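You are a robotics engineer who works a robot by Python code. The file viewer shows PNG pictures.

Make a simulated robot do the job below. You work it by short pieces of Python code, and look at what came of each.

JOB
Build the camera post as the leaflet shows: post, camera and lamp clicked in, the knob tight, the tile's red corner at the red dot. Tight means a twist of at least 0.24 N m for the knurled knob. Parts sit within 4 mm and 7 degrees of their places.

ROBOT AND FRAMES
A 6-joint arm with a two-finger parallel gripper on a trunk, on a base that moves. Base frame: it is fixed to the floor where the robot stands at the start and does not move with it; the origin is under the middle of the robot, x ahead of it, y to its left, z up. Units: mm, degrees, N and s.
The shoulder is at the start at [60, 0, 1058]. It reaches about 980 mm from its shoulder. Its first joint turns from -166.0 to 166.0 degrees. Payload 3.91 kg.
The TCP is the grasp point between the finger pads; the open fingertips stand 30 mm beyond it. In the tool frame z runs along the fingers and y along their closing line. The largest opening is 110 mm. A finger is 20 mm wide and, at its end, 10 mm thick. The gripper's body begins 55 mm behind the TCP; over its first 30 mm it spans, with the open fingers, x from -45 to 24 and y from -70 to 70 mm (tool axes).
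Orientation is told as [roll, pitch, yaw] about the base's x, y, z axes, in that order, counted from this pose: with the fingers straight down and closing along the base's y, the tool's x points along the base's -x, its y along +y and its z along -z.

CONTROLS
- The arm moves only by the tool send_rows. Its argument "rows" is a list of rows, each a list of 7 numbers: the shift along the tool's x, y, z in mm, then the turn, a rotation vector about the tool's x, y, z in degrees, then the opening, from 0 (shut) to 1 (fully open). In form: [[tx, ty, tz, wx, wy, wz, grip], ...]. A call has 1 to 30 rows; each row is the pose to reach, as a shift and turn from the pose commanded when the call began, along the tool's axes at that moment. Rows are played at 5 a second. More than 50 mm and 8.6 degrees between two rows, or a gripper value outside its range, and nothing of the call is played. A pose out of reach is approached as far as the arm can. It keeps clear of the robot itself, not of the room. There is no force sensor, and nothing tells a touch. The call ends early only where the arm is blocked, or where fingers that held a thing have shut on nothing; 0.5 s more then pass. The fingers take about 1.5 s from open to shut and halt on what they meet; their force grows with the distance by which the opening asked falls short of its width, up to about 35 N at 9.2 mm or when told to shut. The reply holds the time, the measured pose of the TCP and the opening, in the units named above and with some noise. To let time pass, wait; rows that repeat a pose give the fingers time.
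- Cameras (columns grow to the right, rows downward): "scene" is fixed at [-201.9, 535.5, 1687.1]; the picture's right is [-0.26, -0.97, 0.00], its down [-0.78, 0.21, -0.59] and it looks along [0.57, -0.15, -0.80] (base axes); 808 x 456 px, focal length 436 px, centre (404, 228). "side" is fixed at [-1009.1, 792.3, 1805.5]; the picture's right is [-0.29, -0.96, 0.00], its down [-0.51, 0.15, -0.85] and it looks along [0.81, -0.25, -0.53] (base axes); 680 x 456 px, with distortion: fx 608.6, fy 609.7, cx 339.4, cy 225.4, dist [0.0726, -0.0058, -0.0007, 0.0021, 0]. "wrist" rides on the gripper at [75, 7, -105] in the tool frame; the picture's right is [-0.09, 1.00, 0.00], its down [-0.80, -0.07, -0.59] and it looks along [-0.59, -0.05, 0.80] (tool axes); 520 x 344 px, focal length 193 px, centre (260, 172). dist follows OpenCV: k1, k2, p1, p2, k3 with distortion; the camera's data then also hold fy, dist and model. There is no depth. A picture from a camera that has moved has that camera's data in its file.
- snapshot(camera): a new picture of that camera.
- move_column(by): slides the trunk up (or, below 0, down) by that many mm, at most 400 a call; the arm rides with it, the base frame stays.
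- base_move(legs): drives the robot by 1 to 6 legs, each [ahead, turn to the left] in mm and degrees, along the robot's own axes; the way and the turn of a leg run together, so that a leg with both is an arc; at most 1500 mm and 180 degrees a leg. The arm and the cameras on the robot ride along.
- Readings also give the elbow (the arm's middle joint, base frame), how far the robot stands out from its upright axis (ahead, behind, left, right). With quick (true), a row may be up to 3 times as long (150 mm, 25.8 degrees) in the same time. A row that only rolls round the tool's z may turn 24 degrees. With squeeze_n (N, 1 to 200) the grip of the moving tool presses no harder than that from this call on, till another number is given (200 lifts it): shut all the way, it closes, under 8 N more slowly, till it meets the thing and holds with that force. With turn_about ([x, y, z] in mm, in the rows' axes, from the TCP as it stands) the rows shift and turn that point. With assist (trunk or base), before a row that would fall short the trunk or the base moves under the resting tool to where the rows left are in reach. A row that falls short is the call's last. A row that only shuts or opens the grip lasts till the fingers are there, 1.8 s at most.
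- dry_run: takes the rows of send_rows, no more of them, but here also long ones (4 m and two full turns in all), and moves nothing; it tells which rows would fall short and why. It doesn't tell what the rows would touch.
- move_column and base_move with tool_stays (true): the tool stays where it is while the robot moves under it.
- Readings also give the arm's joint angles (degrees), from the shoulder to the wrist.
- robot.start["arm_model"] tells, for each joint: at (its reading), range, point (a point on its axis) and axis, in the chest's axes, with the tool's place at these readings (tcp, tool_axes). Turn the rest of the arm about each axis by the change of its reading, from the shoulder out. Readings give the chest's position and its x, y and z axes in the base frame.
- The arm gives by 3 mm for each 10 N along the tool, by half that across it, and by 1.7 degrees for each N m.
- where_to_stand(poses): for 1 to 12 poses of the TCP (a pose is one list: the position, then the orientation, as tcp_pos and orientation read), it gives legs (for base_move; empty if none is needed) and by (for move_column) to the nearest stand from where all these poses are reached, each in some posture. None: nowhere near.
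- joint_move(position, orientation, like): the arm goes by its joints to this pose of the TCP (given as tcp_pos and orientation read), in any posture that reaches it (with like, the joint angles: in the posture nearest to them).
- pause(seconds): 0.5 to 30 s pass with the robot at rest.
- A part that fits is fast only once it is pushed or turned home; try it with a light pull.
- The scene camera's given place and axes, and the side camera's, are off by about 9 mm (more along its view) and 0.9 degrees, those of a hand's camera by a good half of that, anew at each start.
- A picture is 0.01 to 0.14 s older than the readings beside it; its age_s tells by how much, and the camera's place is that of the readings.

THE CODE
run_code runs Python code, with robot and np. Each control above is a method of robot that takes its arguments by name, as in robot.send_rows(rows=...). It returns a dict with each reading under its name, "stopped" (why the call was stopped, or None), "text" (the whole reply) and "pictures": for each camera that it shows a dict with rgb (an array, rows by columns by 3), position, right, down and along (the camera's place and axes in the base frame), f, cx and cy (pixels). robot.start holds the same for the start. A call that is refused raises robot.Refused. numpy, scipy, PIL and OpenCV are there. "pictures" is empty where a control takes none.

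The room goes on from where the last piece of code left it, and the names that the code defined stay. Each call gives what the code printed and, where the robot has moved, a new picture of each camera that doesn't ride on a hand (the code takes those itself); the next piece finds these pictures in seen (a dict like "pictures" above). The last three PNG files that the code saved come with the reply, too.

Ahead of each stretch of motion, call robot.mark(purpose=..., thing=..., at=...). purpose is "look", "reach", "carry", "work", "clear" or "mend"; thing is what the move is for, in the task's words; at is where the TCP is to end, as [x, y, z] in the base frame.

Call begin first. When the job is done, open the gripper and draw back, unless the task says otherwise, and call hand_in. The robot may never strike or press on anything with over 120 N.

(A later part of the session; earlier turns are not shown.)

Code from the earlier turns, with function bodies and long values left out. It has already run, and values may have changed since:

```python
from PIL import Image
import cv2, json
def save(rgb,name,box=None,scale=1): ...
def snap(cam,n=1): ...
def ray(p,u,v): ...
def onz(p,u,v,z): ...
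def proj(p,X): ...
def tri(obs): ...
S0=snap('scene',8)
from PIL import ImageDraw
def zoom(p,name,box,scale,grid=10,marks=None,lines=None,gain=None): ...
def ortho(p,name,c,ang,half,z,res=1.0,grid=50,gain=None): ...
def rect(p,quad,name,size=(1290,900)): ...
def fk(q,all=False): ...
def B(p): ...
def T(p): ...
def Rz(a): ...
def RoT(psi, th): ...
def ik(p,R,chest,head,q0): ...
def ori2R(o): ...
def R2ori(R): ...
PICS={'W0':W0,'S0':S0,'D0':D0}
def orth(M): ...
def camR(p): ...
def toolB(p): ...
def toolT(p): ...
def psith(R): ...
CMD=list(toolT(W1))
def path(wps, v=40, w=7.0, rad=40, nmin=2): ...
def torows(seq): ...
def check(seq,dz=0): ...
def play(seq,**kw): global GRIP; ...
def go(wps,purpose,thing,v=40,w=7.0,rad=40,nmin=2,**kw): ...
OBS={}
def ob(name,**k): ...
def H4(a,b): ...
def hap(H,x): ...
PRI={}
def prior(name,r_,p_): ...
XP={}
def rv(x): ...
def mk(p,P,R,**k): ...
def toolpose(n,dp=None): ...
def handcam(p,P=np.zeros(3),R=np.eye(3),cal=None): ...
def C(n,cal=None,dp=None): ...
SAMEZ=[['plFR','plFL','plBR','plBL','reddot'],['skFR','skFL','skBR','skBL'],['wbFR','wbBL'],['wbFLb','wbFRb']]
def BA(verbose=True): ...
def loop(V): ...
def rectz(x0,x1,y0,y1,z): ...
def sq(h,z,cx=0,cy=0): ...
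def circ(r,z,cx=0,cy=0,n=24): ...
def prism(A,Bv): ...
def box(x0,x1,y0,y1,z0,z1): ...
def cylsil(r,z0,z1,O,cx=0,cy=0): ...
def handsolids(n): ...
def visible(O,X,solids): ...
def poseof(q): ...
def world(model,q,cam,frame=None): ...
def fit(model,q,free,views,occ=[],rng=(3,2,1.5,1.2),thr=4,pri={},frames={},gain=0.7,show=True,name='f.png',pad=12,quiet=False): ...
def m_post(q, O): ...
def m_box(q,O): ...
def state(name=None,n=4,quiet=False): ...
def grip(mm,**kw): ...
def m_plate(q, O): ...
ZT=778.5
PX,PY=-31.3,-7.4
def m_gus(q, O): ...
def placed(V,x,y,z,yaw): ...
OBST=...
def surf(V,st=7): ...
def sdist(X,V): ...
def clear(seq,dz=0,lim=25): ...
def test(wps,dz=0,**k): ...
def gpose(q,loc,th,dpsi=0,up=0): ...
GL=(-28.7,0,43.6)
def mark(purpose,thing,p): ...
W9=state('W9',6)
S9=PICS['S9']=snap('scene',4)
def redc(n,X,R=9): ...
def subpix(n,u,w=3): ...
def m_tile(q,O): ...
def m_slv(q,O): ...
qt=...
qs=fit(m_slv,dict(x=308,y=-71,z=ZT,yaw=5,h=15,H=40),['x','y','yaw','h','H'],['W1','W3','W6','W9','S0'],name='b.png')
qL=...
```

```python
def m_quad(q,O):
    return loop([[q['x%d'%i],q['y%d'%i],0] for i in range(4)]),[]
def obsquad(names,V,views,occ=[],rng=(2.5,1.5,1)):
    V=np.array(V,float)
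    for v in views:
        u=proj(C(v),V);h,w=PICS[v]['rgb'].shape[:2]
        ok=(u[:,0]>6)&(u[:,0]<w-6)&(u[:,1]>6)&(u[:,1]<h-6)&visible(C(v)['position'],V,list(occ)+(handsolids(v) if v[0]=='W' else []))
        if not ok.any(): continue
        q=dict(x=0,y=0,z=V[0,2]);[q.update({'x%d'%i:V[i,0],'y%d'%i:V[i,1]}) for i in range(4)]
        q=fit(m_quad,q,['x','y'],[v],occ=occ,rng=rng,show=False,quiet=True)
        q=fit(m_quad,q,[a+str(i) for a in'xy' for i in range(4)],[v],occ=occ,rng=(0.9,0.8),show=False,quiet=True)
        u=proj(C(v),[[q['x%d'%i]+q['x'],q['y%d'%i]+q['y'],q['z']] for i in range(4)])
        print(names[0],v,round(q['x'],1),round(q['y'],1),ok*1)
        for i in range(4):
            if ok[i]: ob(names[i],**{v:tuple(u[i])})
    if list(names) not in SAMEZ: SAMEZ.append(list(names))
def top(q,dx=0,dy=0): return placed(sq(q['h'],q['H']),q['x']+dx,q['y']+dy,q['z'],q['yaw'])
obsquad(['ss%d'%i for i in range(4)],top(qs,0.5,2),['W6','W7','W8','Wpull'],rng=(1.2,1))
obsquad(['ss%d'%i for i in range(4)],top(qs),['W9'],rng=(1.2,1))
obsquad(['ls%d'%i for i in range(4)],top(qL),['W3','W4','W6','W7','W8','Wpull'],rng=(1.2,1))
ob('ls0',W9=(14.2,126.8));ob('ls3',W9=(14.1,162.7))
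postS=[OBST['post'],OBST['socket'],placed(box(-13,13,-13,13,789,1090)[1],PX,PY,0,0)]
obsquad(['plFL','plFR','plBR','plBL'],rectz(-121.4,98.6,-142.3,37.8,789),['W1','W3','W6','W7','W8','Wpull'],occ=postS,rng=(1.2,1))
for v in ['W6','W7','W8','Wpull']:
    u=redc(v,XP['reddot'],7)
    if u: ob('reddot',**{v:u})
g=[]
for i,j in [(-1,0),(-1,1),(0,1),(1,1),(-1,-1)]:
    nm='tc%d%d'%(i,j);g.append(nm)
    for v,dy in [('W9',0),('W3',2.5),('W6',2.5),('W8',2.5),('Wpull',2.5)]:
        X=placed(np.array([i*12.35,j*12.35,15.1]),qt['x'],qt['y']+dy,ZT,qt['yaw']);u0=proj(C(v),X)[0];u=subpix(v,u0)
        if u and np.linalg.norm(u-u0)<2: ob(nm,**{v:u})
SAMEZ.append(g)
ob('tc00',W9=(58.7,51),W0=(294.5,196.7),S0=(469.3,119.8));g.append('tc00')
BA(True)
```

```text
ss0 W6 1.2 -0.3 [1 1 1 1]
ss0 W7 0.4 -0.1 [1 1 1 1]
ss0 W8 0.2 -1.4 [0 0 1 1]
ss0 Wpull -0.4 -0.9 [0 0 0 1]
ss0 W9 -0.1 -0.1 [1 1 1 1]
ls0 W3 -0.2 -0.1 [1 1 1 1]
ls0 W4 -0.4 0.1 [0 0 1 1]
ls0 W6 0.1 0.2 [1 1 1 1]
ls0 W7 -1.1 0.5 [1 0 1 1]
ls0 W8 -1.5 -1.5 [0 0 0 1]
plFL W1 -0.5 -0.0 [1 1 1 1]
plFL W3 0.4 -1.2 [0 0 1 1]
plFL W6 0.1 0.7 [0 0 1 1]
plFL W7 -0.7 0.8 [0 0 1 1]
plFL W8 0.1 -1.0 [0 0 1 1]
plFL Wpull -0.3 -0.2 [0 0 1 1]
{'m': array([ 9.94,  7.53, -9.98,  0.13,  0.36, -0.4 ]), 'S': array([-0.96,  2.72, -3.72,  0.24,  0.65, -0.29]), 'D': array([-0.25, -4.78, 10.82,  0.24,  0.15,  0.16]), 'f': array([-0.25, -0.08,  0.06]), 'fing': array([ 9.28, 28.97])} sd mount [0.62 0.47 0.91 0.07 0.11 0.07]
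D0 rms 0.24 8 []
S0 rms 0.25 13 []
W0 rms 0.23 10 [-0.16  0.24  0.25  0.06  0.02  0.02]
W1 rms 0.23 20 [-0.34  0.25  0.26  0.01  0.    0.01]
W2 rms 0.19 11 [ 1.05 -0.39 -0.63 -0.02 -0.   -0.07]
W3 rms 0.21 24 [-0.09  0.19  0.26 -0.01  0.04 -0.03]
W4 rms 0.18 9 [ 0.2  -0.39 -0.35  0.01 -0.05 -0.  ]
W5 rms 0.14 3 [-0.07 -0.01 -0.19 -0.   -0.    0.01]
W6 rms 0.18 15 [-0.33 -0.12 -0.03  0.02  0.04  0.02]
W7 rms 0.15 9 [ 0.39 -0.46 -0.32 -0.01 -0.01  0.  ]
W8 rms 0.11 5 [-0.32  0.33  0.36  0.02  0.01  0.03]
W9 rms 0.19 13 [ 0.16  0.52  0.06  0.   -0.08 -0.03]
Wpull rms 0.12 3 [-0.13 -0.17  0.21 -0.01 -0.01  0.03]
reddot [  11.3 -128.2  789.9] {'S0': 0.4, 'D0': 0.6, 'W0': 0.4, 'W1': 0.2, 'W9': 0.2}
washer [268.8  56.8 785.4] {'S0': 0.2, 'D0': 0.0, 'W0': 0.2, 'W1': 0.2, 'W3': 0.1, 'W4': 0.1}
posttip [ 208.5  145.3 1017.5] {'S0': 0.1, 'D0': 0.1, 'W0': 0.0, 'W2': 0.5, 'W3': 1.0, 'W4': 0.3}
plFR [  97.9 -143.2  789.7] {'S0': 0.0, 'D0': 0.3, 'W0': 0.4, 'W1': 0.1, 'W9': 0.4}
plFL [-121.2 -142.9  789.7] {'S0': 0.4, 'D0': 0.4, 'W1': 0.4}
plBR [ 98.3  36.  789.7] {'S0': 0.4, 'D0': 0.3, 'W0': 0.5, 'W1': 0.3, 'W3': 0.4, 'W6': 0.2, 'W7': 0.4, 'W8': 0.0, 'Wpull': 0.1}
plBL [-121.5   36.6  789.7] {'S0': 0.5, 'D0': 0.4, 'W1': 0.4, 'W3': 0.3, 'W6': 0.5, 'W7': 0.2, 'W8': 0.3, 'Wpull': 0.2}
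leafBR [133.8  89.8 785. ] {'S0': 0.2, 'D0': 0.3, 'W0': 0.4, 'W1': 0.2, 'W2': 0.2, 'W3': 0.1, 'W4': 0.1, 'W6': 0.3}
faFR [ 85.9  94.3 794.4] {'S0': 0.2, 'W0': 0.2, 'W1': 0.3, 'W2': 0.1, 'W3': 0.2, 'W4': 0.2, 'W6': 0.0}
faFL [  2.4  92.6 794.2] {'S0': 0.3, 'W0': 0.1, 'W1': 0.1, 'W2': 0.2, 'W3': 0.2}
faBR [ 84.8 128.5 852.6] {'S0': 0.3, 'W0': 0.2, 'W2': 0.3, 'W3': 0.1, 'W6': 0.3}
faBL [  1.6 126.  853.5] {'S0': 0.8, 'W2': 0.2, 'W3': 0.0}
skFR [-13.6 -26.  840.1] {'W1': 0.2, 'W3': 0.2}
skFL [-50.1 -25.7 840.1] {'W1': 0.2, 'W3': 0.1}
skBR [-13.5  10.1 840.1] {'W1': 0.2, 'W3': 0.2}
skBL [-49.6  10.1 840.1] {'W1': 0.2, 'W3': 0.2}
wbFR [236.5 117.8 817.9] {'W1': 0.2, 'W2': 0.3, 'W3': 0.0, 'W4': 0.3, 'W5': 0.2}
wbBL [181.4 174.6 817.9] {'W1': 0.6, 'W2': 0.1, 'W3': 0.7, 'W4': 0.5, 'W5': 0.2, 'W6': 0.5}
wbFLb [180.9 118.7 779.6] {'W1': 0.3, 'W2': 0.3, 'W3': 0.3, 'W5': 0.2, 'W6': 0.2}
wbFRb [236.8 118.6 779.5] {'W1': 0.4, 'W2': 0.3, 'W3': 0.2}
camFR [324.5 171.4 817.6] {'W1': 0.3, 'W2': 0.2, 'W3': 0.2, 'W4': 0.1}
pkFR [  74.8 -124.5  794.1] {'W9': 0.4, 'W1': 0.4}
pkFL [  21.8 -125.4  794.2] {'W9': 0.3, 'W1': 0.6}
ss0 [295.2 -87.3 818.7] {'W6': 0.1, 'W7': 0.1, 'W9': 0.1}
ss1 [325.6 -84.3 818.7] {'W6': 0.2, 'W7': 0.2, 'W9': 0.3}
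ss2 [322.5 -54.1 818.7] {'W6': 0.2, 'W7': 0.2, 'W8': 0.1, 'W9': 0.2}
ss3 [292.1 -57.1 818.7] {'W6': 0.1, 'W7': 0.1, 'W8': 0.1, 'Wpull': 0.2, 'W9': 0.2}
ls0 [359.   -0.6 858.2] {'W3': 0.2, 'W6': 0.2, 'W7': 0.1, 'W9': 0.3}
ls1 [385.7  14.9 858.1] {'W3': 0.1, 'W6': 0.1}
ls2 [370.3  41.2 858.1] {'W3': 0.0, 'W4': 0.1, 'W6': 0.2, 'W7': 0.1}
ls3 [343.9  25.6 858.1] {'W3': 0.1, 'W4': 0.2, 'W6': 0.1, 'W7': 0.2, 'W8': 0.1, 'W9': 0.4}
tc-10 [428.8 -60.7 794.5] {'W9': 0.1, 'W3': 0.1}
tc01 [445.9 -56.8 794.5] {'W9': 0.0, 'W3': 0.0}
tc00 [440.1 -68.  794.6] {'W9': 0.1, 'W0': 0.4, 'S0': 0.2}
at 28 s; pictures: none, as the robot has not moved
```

```python
ZT=779.6;ZP=789.7;PX,PY=-31.6,-7.8
g1=fit(m_gus,dict(x=240,y=-119.5,z=ZT,yaw=-50,L=44,H=42,a=11,b=11,t=11),['x','y','yaw','L','H','a','t'],['W9','S9'],pri=dict(a=2,b=2,t=2,H=1),name='a.png')
OBST['g1']=placed(box(-44,0,-5.5,5.5,0,43)[1],g1['x'],g1['y'],ZT,g1['yaw'])
wp=[gpose(g1,(GL[0]-14,0,GL[2]),35,up=36)+(36,),gpose(g1,GL,35)+(36,)]
test(wp,v=16,rad=15)
r=go(wp,'reach','gusset',v=16,rad=15)
W10=state('W10',6)
g1b=fit(m_gus,g1,['x','y','yaw'],['W10'],name='b.png')
def inhand(q,n):
    P,R=toolpose(n);p,r_=poseof(q);return R.T@(p-P),R.T@r_
def tcp_in(q,n):
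    P,R=toolpose(n);p,r_=poseof(q);return (r_.T@(P-p)).round(2),psith(r_.T@R)
print(tcp_in(g1b,'W10'))
```

```text
x=241.48(0.34) y=-119.11(0.17) yaw=-49.32(0.31) L=45.28(0.37) H=40.56(0.73) a=11.12(0.21) t=11.84(0.13) | n 167 med px 0.13
rows 7 end q [ 35.  45.   0. 110. -45.  49. -31.] margin [129.  73.  99.  37. 119.  59. 138.] min|q6| 49.0 err 0.0
clearances: ['finger-table 14@93%', 'finger-g1 7@39%']
rows 7 end q [ 35.  45.   0. 110. -45.  49. -31.] margin [129.  73.  99.  37. 119.  59. 138.] min|q6| 49.0 err 0.0
W10 t 30.2 tcp [222.9 -97.8 822.4] [-49.23  34.99   0.1 ] err [ 0.1 -0.4 -0.8] [-0.06  0.08  0.08] (rd [-0.4  0.6 -1.2] ) open 37.7 q [34.9, 45.6, 0.0, 109.7, -45.1, 48.9, -31.3] chest [82.9, 98.9, 1057.9]
x=241.16(0.09) y=-119.35(0.08) yaw=-49.74(0.20) | n 129 med px 0.24
(array([-28.25,   0.02,  42.77]), array([ 0.51, 34.99,  0.1 ]))
at 30 s; pictures: scene, side, a.png, b.png
```

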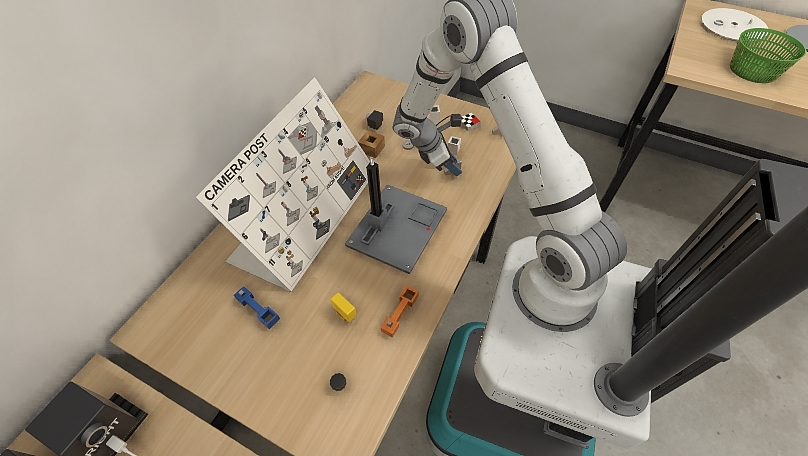

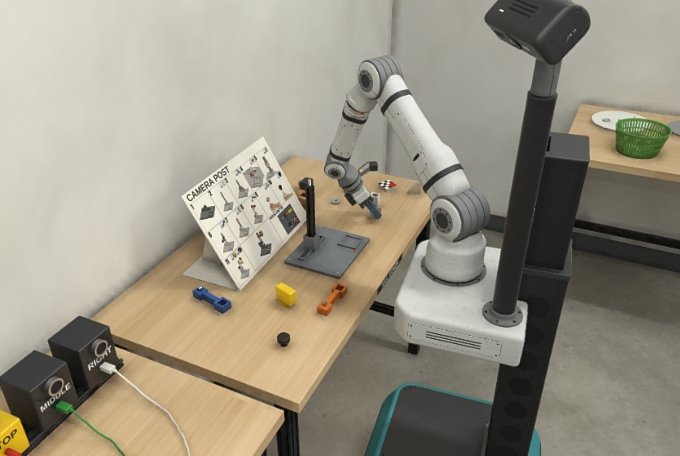

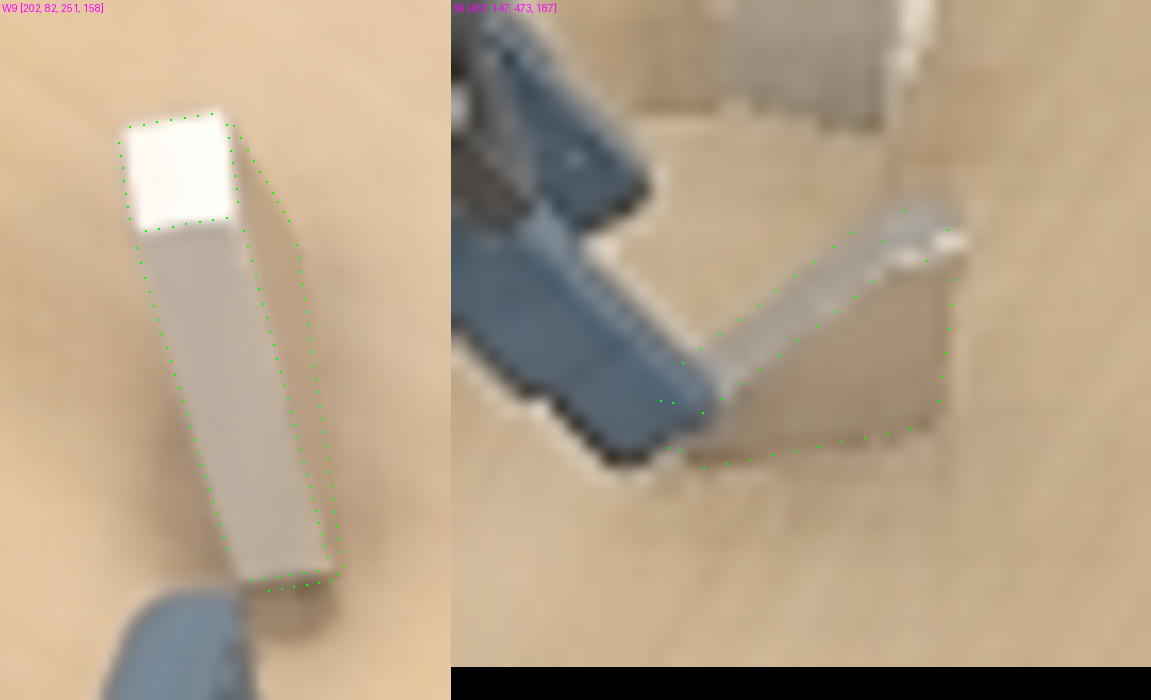

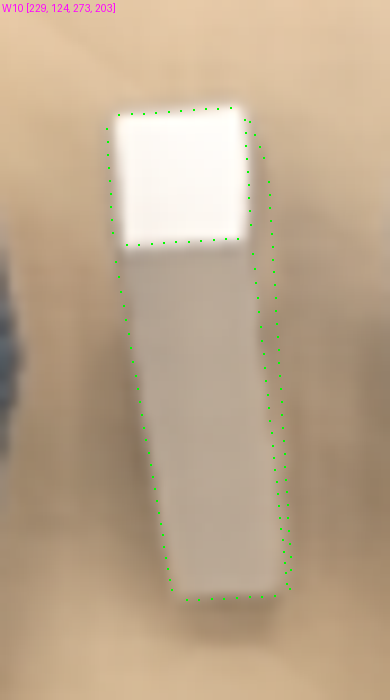

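```python
r=grip(0);W11=state('W11',4)
g1c=fit(m_gus,dict(g1b,t=11),['x','y','yaw'],['W11'],name='b.png');print(tcp_in(g1c,'W11'))
assert 7<r['opening']<14
del OBST['g1'];ph,Rh=inhand(g1c,'W11');HELD=surf(box(-45,0,-6,6,0,42)[1])@Rh.T+ph
def tool_for(p,yaw,ph,Rh,tilt=(0,0)):
    R=rv([tilt[0],tilt[1],0])@Rz(yaw)@Rh.T;return np.array(p,float)-R@ph,R
loc=tcp_in(g1c,'W11')[0]
pt=np.array([PX-18.6+loc[0]-1.5,PY,ZP+loc[2]+18])
wp=[(CMD[0]+[0,0,55],CMD[1]),((-60,-125,885),RoT(-8,35)),(pt+[-12,-12,25],RoT(0,35)),(pt,RoT(0,35))]
test(wp,v=34)
```

```text
W11 t 31.2 tcp [222.9 -97.7 822.2] [-49.23  34.99   0.1 ] err [ 0.1 -0.3 -1. ] [-0.05  0.08  0.09] (rd [-0.4  0.7 -1.4] ) open 11.0 q [34.9, 45.6, 0.0, 109.7, -45.1, 48.9, -31.3] chest [83.0, 98.9, 1057.9]
x=241.63(0.10) y=-118.97(0.10) yaw=-50.15(0.29) | n 67 med px 0.24
(array([-28.38,  -0.74,  42.57]), array([ 0.92, 34.99,  0.1 ]))
rows 16 end q [ -7.  39.   0. 119. -52.  45. -31.] margin [129.  74.  99.  11. 112.  63. 137.] min|q6| 43.0 err 0.0
clearances: ['body-post -1@47%', 'cam-post 20@97%', 'wrist-post 7@40%', 'wrist-stud 8@44%', 'finger-table 21@0%', 'finger-socket 5@97%', 'finger-slots 21@97%', 'finger-post 13@97%', 'held-table 9@0%', 'held-plate 19@97%', 'held-socket 2@100%', 'held-slots 9@97%', 'held-post 10@100%', 'arm-post -18@37%', 'arm-stud -27@37%']
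at 31 s; pictures: scene, side, b.png
```

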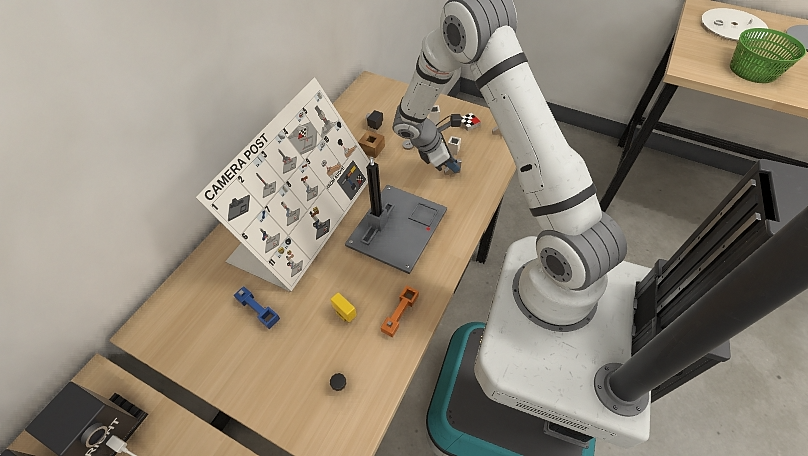

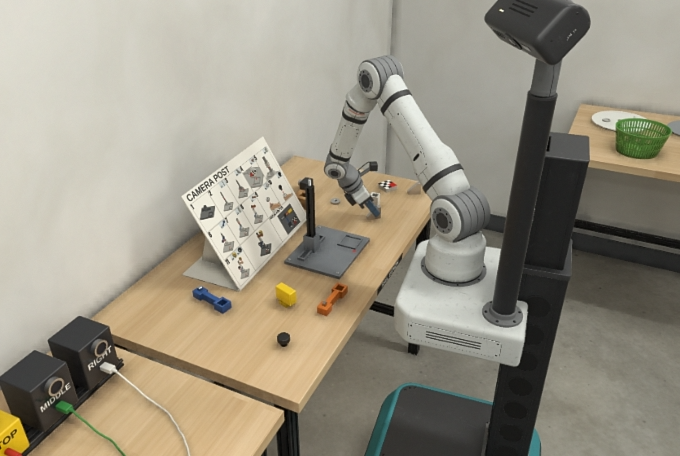

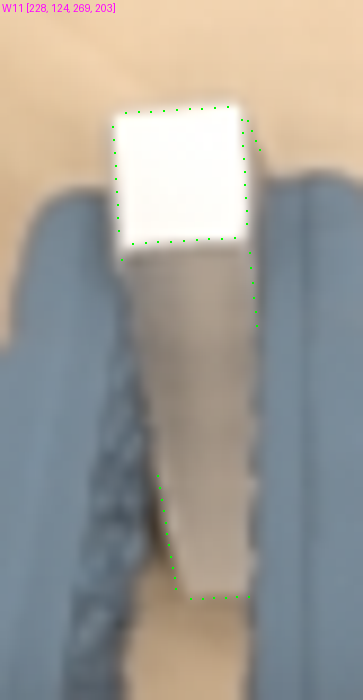

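```python
def clear_min(seq,ignore=(),dz=0):
    import io,contextlib
    b=io.StringIO()
    with contextlib.redirect_stdout(b): clear(seq,dz)
    t=b.getvalue();print(t.strip());bad=[]
    for x in eval(t.split(':',1)[1]):
        k,v=x.split(' ');d=float(v.split('@')[0])
        if k in ignore: continue
        if d<(-0.5 if k.split('-')[0] in('finger','held') else 12): bad.append(x)
    return bad
def sgo(wps,purpose,thing,v=40,w=7.0,rad=40,nmin=2,ignore=(),**kw):
    bad=clear_min(path(wps,v,w,rad,nmin),ignore)
    if bad: raise Exception('too close: %s'%bad)
    return go(wps,purpose,thing,v,w,rad,nmin,**kw)
wp=[(CMD[0]+[0,0,60],CMD[1]),((130,-135,935),RoT(-15,35)),((-85,-135,940),RoT(0,35)),(pt+[-12,-12,25],RoT(0,35)),(pt+[-3,0,0],RoT(0,35))]
r=sgo(wp,'carry','gusset',v=36)
W12=state('W12',6)
def outline(n,q,model):
    c=C(n);E,S=world(model,q,c);return [proj(c,e) for e in E]
def slotlines(n): return [proj(C(n),rectz(PX+sg*18,PX+sg*64.2,PY-6.4,PY+6.4,ZP+9)[[0,1,2,3,0]]) for sg in(1,-1)]+[proj(C(n),sq(18,840,PX,PY)[[0,1,2,3,0]])]
zoom(W12,'a.png',(190,70,320,215),7,10,gain=0.7,lines=slotlines('W12'))
zoom(W12,'w.png',(0,0,520,230),2.8,20)
```

```text
clearances: ['cam-post 23@97%', 'finger-table 21@0%', 'finger-socket 8@98%', 'finger-slots 21@97%', 'finger-post 16@98%', 'held-table 9@0%', 'held-plate 19@97%', 'held-socket 5@100%', 'held-slots 9@97%', 'held-post 13@100%', 'arm-post 21@31%', 'arm-stud 10@34%']
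Traceback (most recent call last):
  File "code33", line 17, in <module>
    r=sgo(wp,'carry','gusset',v=36)
  File "code33", line 14, in sgo
    if bad: raise Exception('too close: %s'%bad)
            ^^^^^^^^^^^^^^^^^^^^^^^^^^^^^^^^^^^^
Exception: too close: ['arm-stud 10@34%']
at 31 s; pictures: none, as the robot has not moved
```

```python
wp=[(CMD[0]+[0,0,60],CMD[1]),((130,-135,960),RoT(-15,35)),((-85,-135,955),RoT(0,35)),(pt+[-12,-12,25],RoT(0,35)),(pt+[-3,0,0],RoT(0,35))]
r=sgo(wp,'carry','gusset',v=36)
W12=state('W12',6)
def outline(n,q,model):
    c=C(n);E,S=world(model,q,c);return [proj(c,e) for e in E]
def slotlines(n): return [proj(C(n),rectz(PX+sg*18,PX+sg*64.2,PY-6.4,PY+6.4,ZP+9)[[0,1,2,3,0]]) for sg in(1,-1)]+[proj(C(n),sq(18,840,PX,PY)[[0,1,2,3,0]])]
zoom(W12,'a.png',(190,70,320,215),7,10,gain=0.7,lines=slotlines('W12'))
zoom(W12,'b.png',(190,70,320,215),7,10,gain=0.7)
zoom(W12,'w.png',(0,0,520,230),2.8,20)
```

```text
clearances: ['cam-post 23@97%', 'finger-table 22@0%', 'finger-socket 8@98%', 'finger-slots 21@97%', 'finger-post 16@98%', 'held-table 9@0%', 'held-plate 19@97%', 'held-socket 5@100%', 'held-slots 9@97%', 'held-post 13@100%', 'arm-stud 21@31%']
rows 19 end q [ -7.  39.   0. 119. -52.  45. -31.] margin [129.  74.  99.   7. 108.  63. 129.] min|q6| 44.0 err 0.0
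W12 t 35.4 tcp [-82.7  -8.5 849.6] [-0.05 35.21  0.09] err [ 0.4 -0.7 -0.7] [-0.09 -0.21 -0.05] (rd [ 0.4 -0.5 -1.1] ) open 10.9 q [-7.3, 39.1, 0.0, 118.6, -51.5, 45.4, -31.3] chest [83.0, 99.0, 1057.9]
at 35 s; pictures: scene, side, a.png, b.png, w.png
```

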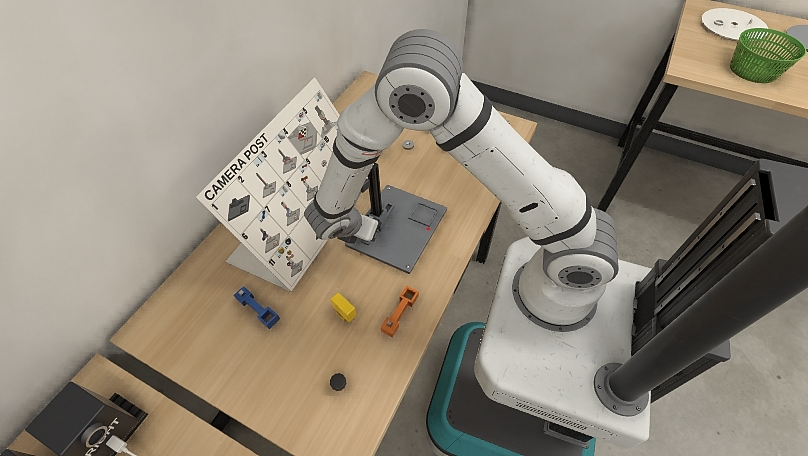

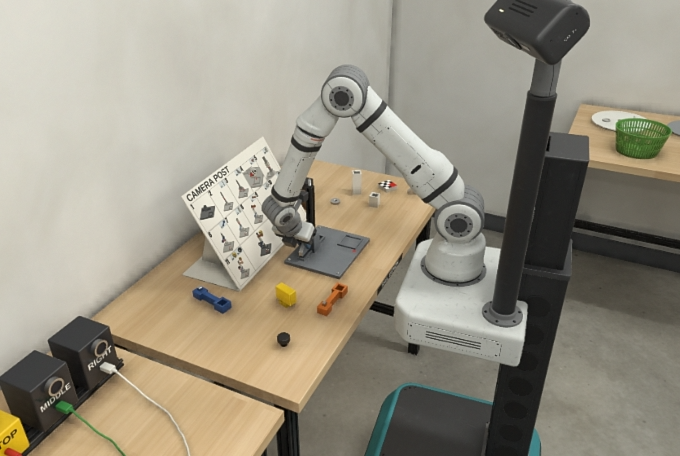

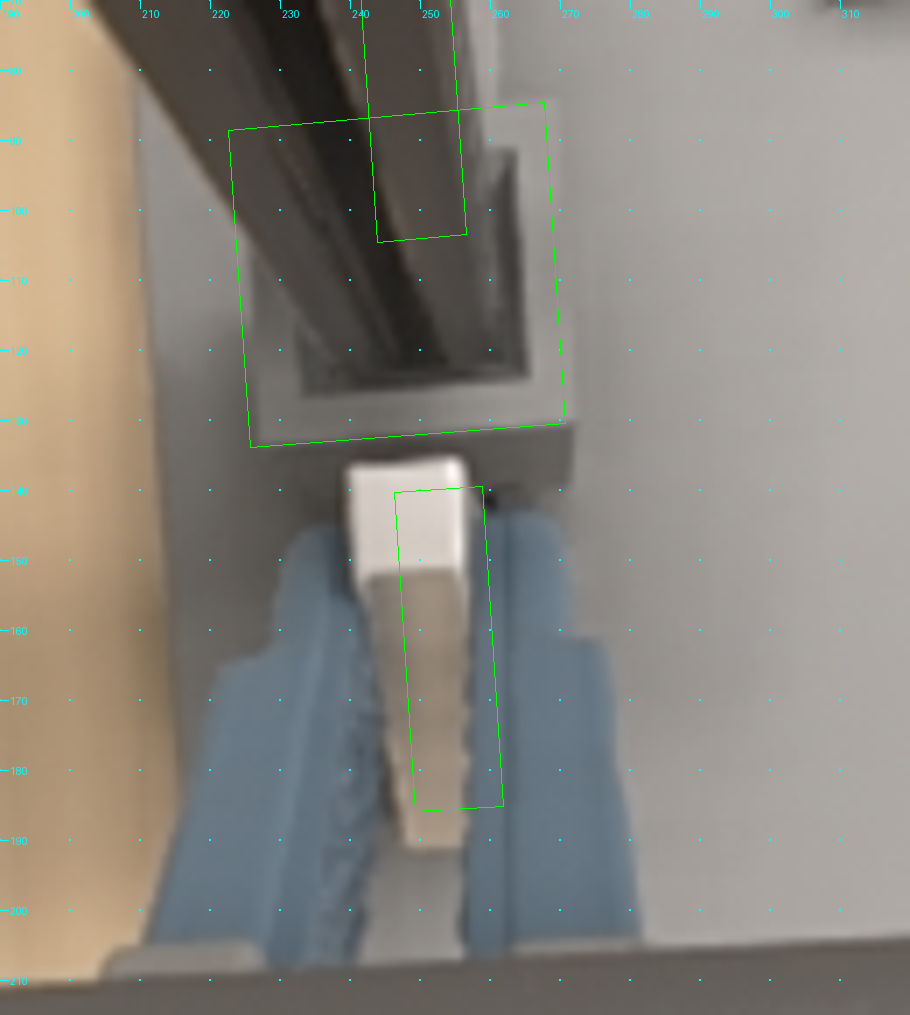

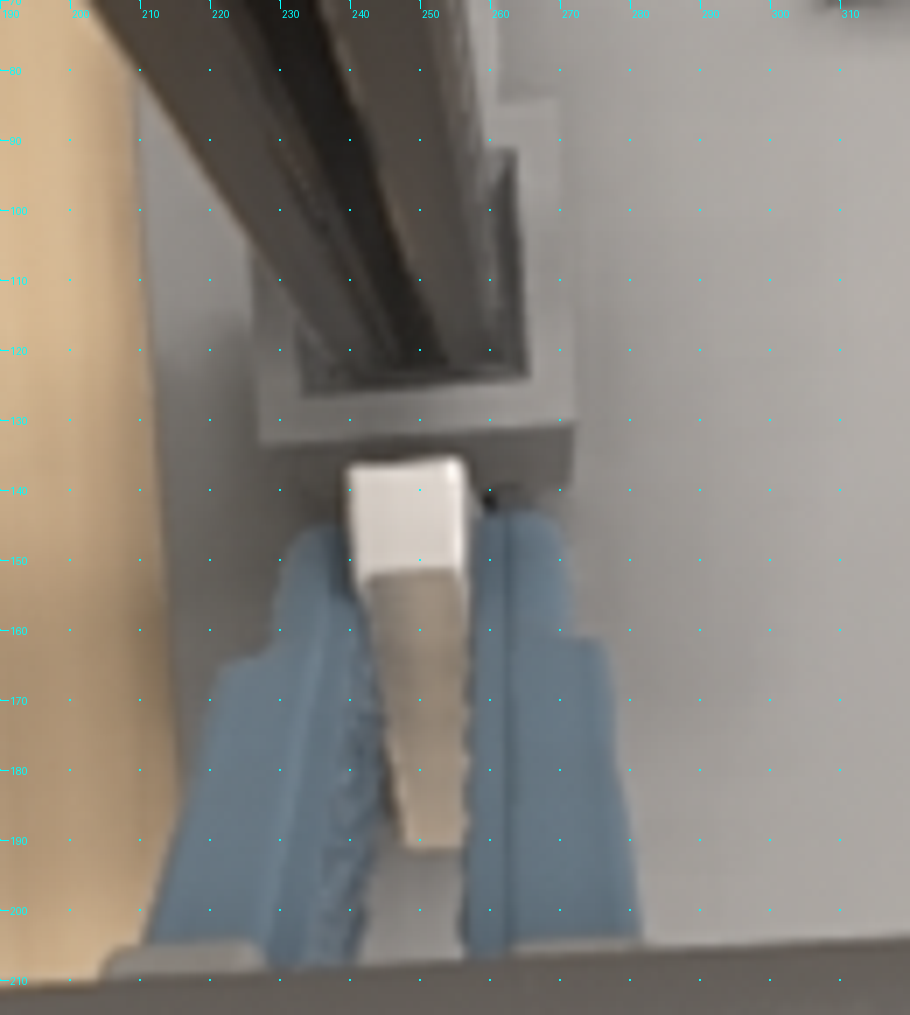

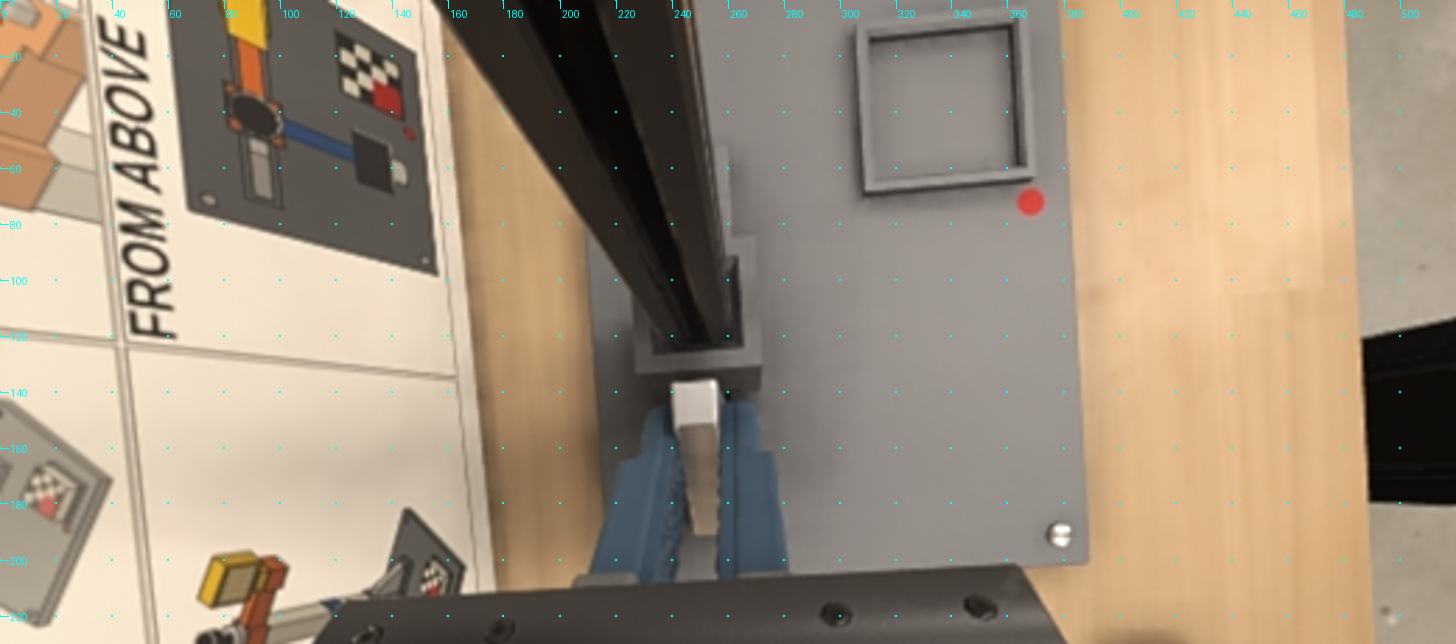

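```python
ob('skBL',W12=(226.9,133.5));ob('skFL',W12=(272.3,130.0));ob('skFR',W12=(269.4,83.9));ob('reddot',W12=redc('W12',XP['reddot']))
print(proj(C('W12'),[XP[k] for k in('plFL','pkFR','pkFL','faFL','faBL','reddot')]),OBS['reddot']['W12'])
zoom(W12,'a.png',(295,0,400,85),10,10,gain=0.8)
zoom(W12,'b.png',(360,175,400,210),10,10,gain=0.8)
zoom(W12,'c.png',(55,60,170,110),10,10,gain=0.8)
```

```text
[[389.0443046  201.37927749]
 [361.67952793   6.63440141]
 [365.69981009  60.2553644 ]
 [154.83760724  98.15619496]
 [ 65.34830557  74.09665779]
 [367.0240645   72.67007387]] (np.float64(368.2658485582214), np.float64(72.29919656614572))
at 35 s; pictures: a.png, b.png, c.png
```

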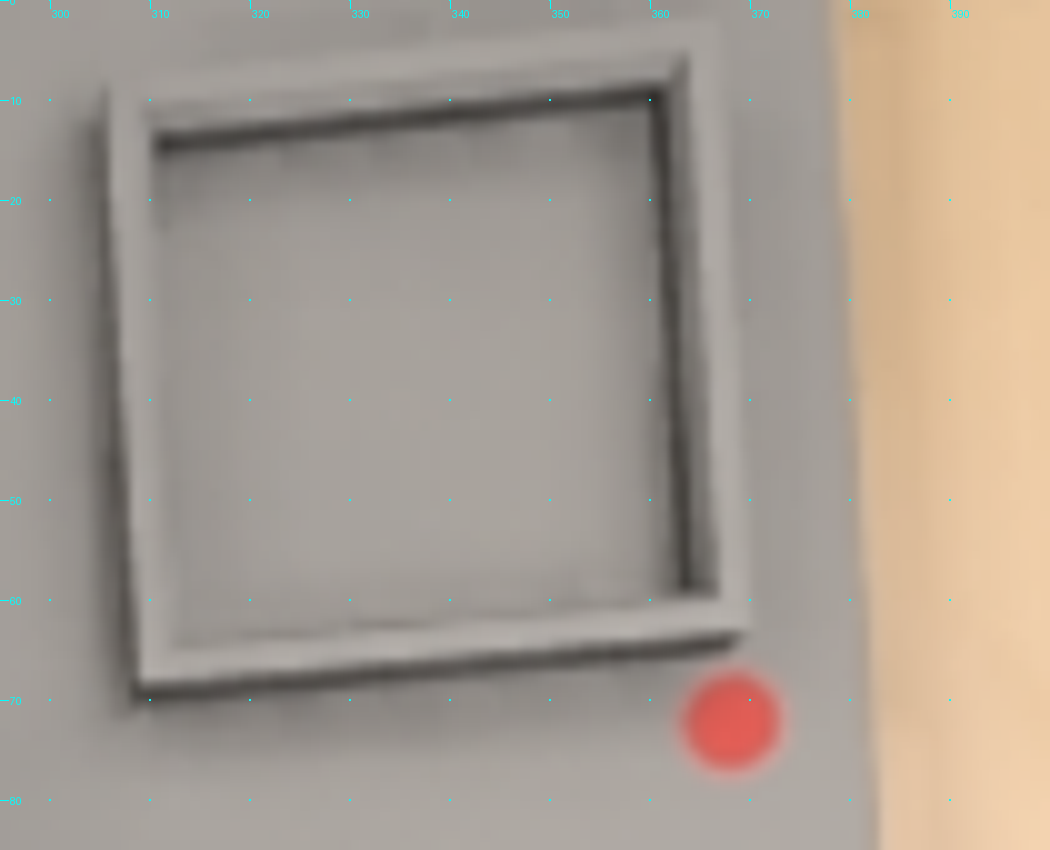

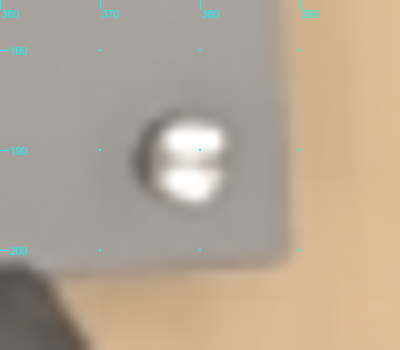

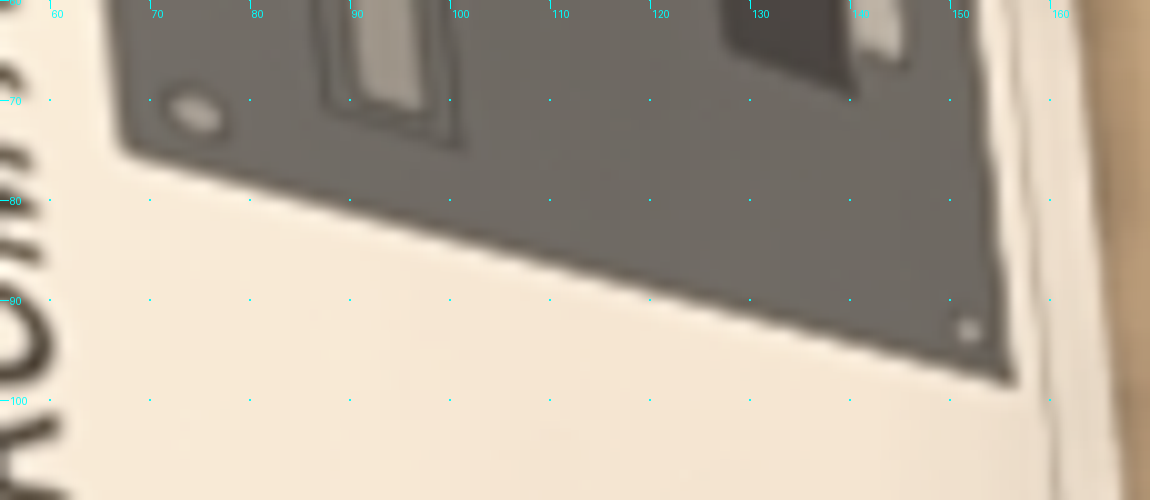

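```python
ob('plFL',W12=(389.2,201.5));ob('faFL',W12=(156.5,98.8));ob('faBL',W12=(66.7,75.6))
for k in('pkFR','pkFL'): OBS.pop(k)
SAMEZ.remove(['pkFR','pkFL'])
BA(False)
SK=np.array([XP[k] for k in('skFR','skFL','skBR','skBL')]);print(SK.round(2),SK.mean(0),[XP[k].round(1) for k in('plFL','plFR','plBR','plBL')])
c=C('W12');P,R=toolpose('W12');print('tcp',P,psith(R))
for uv in [(226.9,133.5),(272.3,130.0)]: print('sock',onz(c,*uv,SK[:,2].mean()).round(2))
for uv in [(239.5,136.3),(256.3,135.3)]: print('gus top',onz(c,*uv,P[2]-loc[2]+41).round(2))
for uv in [(247.3,191.3),(257,190.8)]: print('gus low',onz(c,*uv,P[2]-loc[2]+11).round(2))
for uv in [(305.8,8),(367,2),(370.2,62.8),(308.8,68.3)]: print('pocket outer',onz(c,*uv,ZP+5).round(2))
```

```text
{'m': array([10.05,  7.38, -9.97,  0.14,  0.37, -0.41]), 'S': array([-1.03,  4.34, -2.64,  0.12,  0.66, -0.31]), 'D': array([-0.11, -3.75, 11.82,  0.19,  0.16,  0.15]), 'f': array([-0.26, -0.12,  0.12]), 'fing': array([ 9.3 , 29.21])} sd mount [0.59 0.45 0.84 0.07 0.1  0.07]
D0 rms 0.23 8 []
S0 rms 0.26 13 []
W0 rms 0.25 10 [-0.    0.24  0.26  0.06 -0.    0.02]
W1 rms 0.24 18 [-0.06  0.45  0.04  0.01  0.02  0.01]
W12 rms 0.16 7 [ 0.01  0.56 -0.01  0.02  0.01 -0.03]
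W2 rms 0.21 11 [ 0.71 -0.64 -0.48 -0.03 -0.01 -0.06]
W3 rms 0.21 24 [-0.17  0.14  0.38 -0.01  0.04 -0.02]
W4 rms 0.18 9 [ 0.15 -0.36 -0.3   0.01 -0.05 -0.  ]
W5 rms 0.14 3 [-0.11 -0.02 -0.19 -0.   -0.    0.01]
W6 rms 0.17 15 [-0.42 -0.17  0.    0.01  0.04  0.02]
W7 rms 0.14 9 [ 0.36 -0.51 -0.31 -0.01 -0.01  0.  ]
W8 rms 0.1 5 [-0.35  0.28  0.36  0.02  0.01  0.02]
W9 rms 0.17 11 [ 0.17  0.19  0.   -0.01 -0.07  0.01]
Wpull rms 0.12 3 [-0.16 -0.22  0.2  -0.02 -0.01  0.03]
[[-13.36 -26.35 840.9 ]
 [-49.5  -26.2  840.91]
 [-13.37   9.72 840.91]
 [-49.38   9.75 840.9 ]] [-31.40326811  -8.27016493 840.90421813] [array([-121.1, -142.5,  789.7]), array([  98. , -143.4,  789.7]), array([ 98.4,  35.6, 789.7]), array([-121.5,   36.2,  789.7])]
tcp [-82.69908656  -7.95159333 849.5559813 ] [-0.07 35.2   0.06]
sock [-49.37   9.76 840.9 ]
sock [-49.34 -26.28 840.9 ]
gus top [-53.59  -1.14 847.99]
gus top [-53.79 -13.85 847.99]
gus low [-98.74  -0.58 817.99]
gus low [-98.83  -9.48 817.99]
pocket outer [ 78.92 -69.   794.7 ]
pocket outer [  78.42 -128.91  794.7 ]
pocket outer [  18.75 -128.64  794.7 ]
pocket outer [ 18.84 -68.26 794.7 ]
at 35 s; pictures: none, as the robot has not moved
```

```python
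PX,PY=-31.4,-8.2
Rg=RoT(-0.1,34.9)
mark('carry','gusset',(-78.8,-8.4,832))
r=go([((-78.8,-8.4,846),Rg),((-78.8,-8.4,837),Rg)],None,None,v=4,rad=2)
W13=state('W13',2);e=PRI['W13'][0]-CMD[0]
if e[2]<1.5:
    r=go([((-78.8,-8.4,831.8),Rg)],None,None,v=4)
    W13=state('W13',4)
zoom(W13,'b.png',(190,70,320,215),7,10,gain=0.7)
D13=PICS['D13']=snap('side',4);zoom(D13,'c.png',(275,210,345,275),12,10,gain=0.7)
```

```text
rows 6 end q [ -7.  40.   0. 119. -53.  44. -30.] margin [157.  78.  99.  28. 111.  70. 141.] min|q6| 44.0 err 0.0
W13 t 36.9 tcp [-79.   -9.2 837.1] [-0.05 35.21  0.14] err [-0.2 -0.8  0.1] [-0.14 -0.31  0.05] (rd [-0.4 -0.3  0. ] ) open 10.9 q [-6.8, 40.6, 0.0, 118.7, -53.2, 44.3, -29.7] chest [83.0, 99.0, 1057.9]
rows 3 end q [ -7.  41.   0. 119. -54.  44. -29.] margin [157.  77.  99.  28. 110.  71. 143.] min|q6| 44.0 err 0.0
W13 t 37.7 tcp [-79.8 -10.  835.1] [-0.13 35.23  0.07] err [-1.  -1.6  3.3] [-0.07 -0.33 -0.03] (rd [-0.6 -1.   3.8] ) open 10.9 q [-6.9, 41.0, 0.0, 118.6, -53.5, 44.2, -29.1] chest [81.5, 97.5, 1058.3]
at 38 s; pictures: scene, side, b.png, c.png
```

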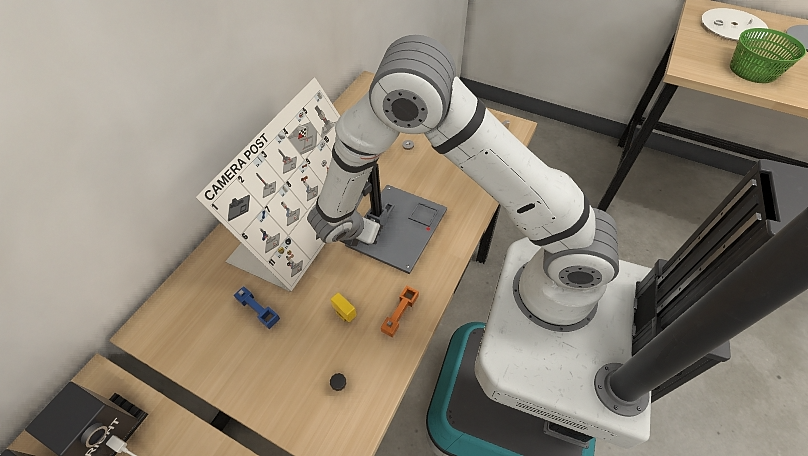

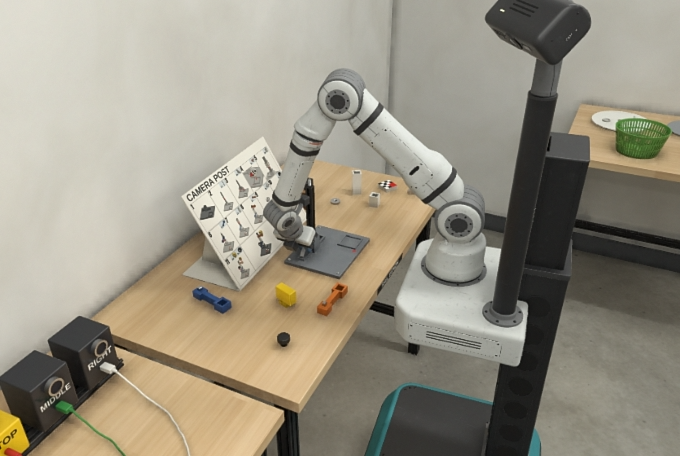

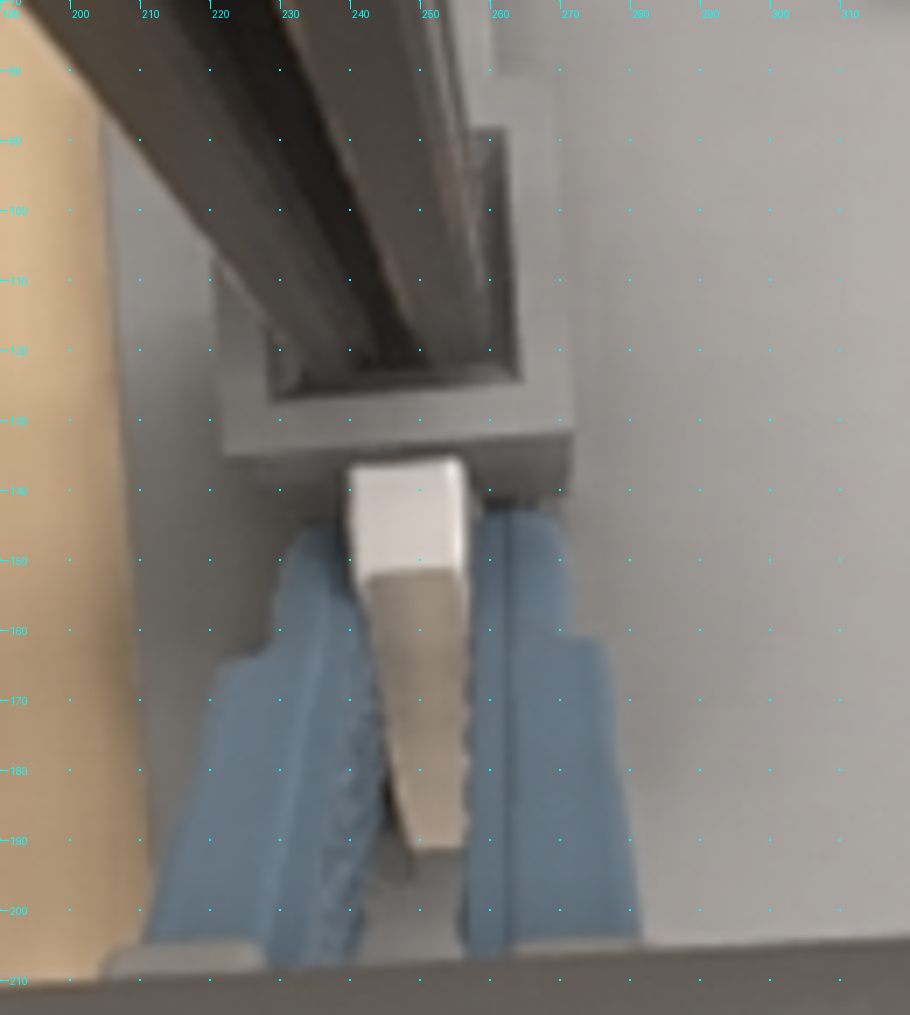

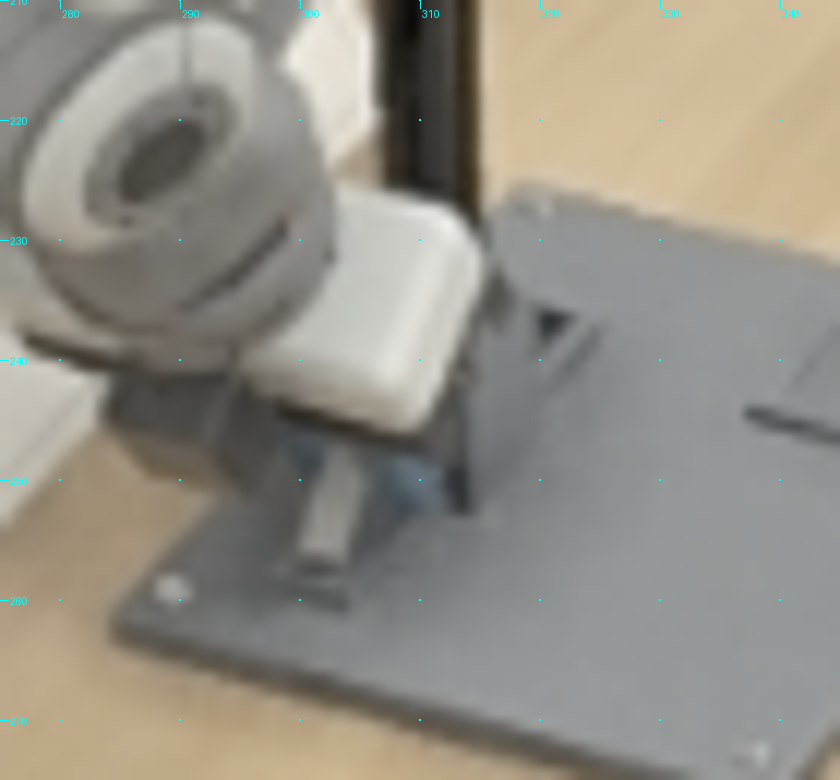

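```python
def tile_views(views,X,half,name,lines=None,gain=0.7,size=480,norm=False):
    tiles=[]
    for v in views:
        c=C(v);u=proj(c,X)[0];h=max(8,int(half*c['f']/((np.array(X)-c['position'])@c['along'])));bx=(int(u[0])-h,int(u[1])-h,int(u[0])+h,int(u[1])+h)
        im=PICS[v]['rgb']
        if norm:
            a=im[max(0,bx[1]):bx[3],max(0,bx[0]):bx[2]]
            if a.size==0: continue
            lo,hi=np.percentile(a,[1,norm]);im=np.clip((im-lo)/(hi-lo),0,1)*255
        zoom(im,'t.jpg',bx,size/(2*h),10,gain=gain,lines=None if lines is None else [proj(c,l) for l in lines]);t=Image.open('t.jpg').copy();ImageDraw.Draw(t).text((size-40,size-14),v,fill=(255,0,255));tiles.append(t)
    nc=min(len(tiles),1500//size);out=Image.new('RGB',(nc*size,size*((len(tiles)+nc-1)//nc)))
    for i,t in enumerate(tiles): out.paste(t,(i%nc*size,i//nc*size))
    out.save(name)
cl=lambda V:np.r_[V,V[:1]]
tile_views(['W0','W3','Wpull','W1','S0','D0'],(PX+45,PY,795),40,'a.png',norm=90,gain=1)
tile_views(['W1','W3','Wpull','S0','D0','D13'],(PX-50,PY,795),40,'b.png',norm=90,gain=1,lines=[cl(rectz(PX-18,PX-68.5,PY-11.2,PY+11.2,z)) for z in(ZP,ZP+8)])
c=C('W13');P,R=toolpose('W13')
for uv in [(221.8,135.3),(271.8,131.3)]: print('sock',onz(c,*uv,840.9).round(2))
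for uv in [(239.8,136.3),(256.3,135.3)]: print('gus top',onz(c,*uv,P[2]-loc[2]+41).round(2))
zoom(W13,'c.png',(0,130,170,280),7,10)
```

```text
sock [-50.35   8.5  840.9 ]
sock [-50.24 -27.5  840.9 ]
gus top [-50.74  -3.41 833.55]
gus top [-50.93 -15.9  833.55]
at 38 s; pictures: a.png, b.png, c.png
```

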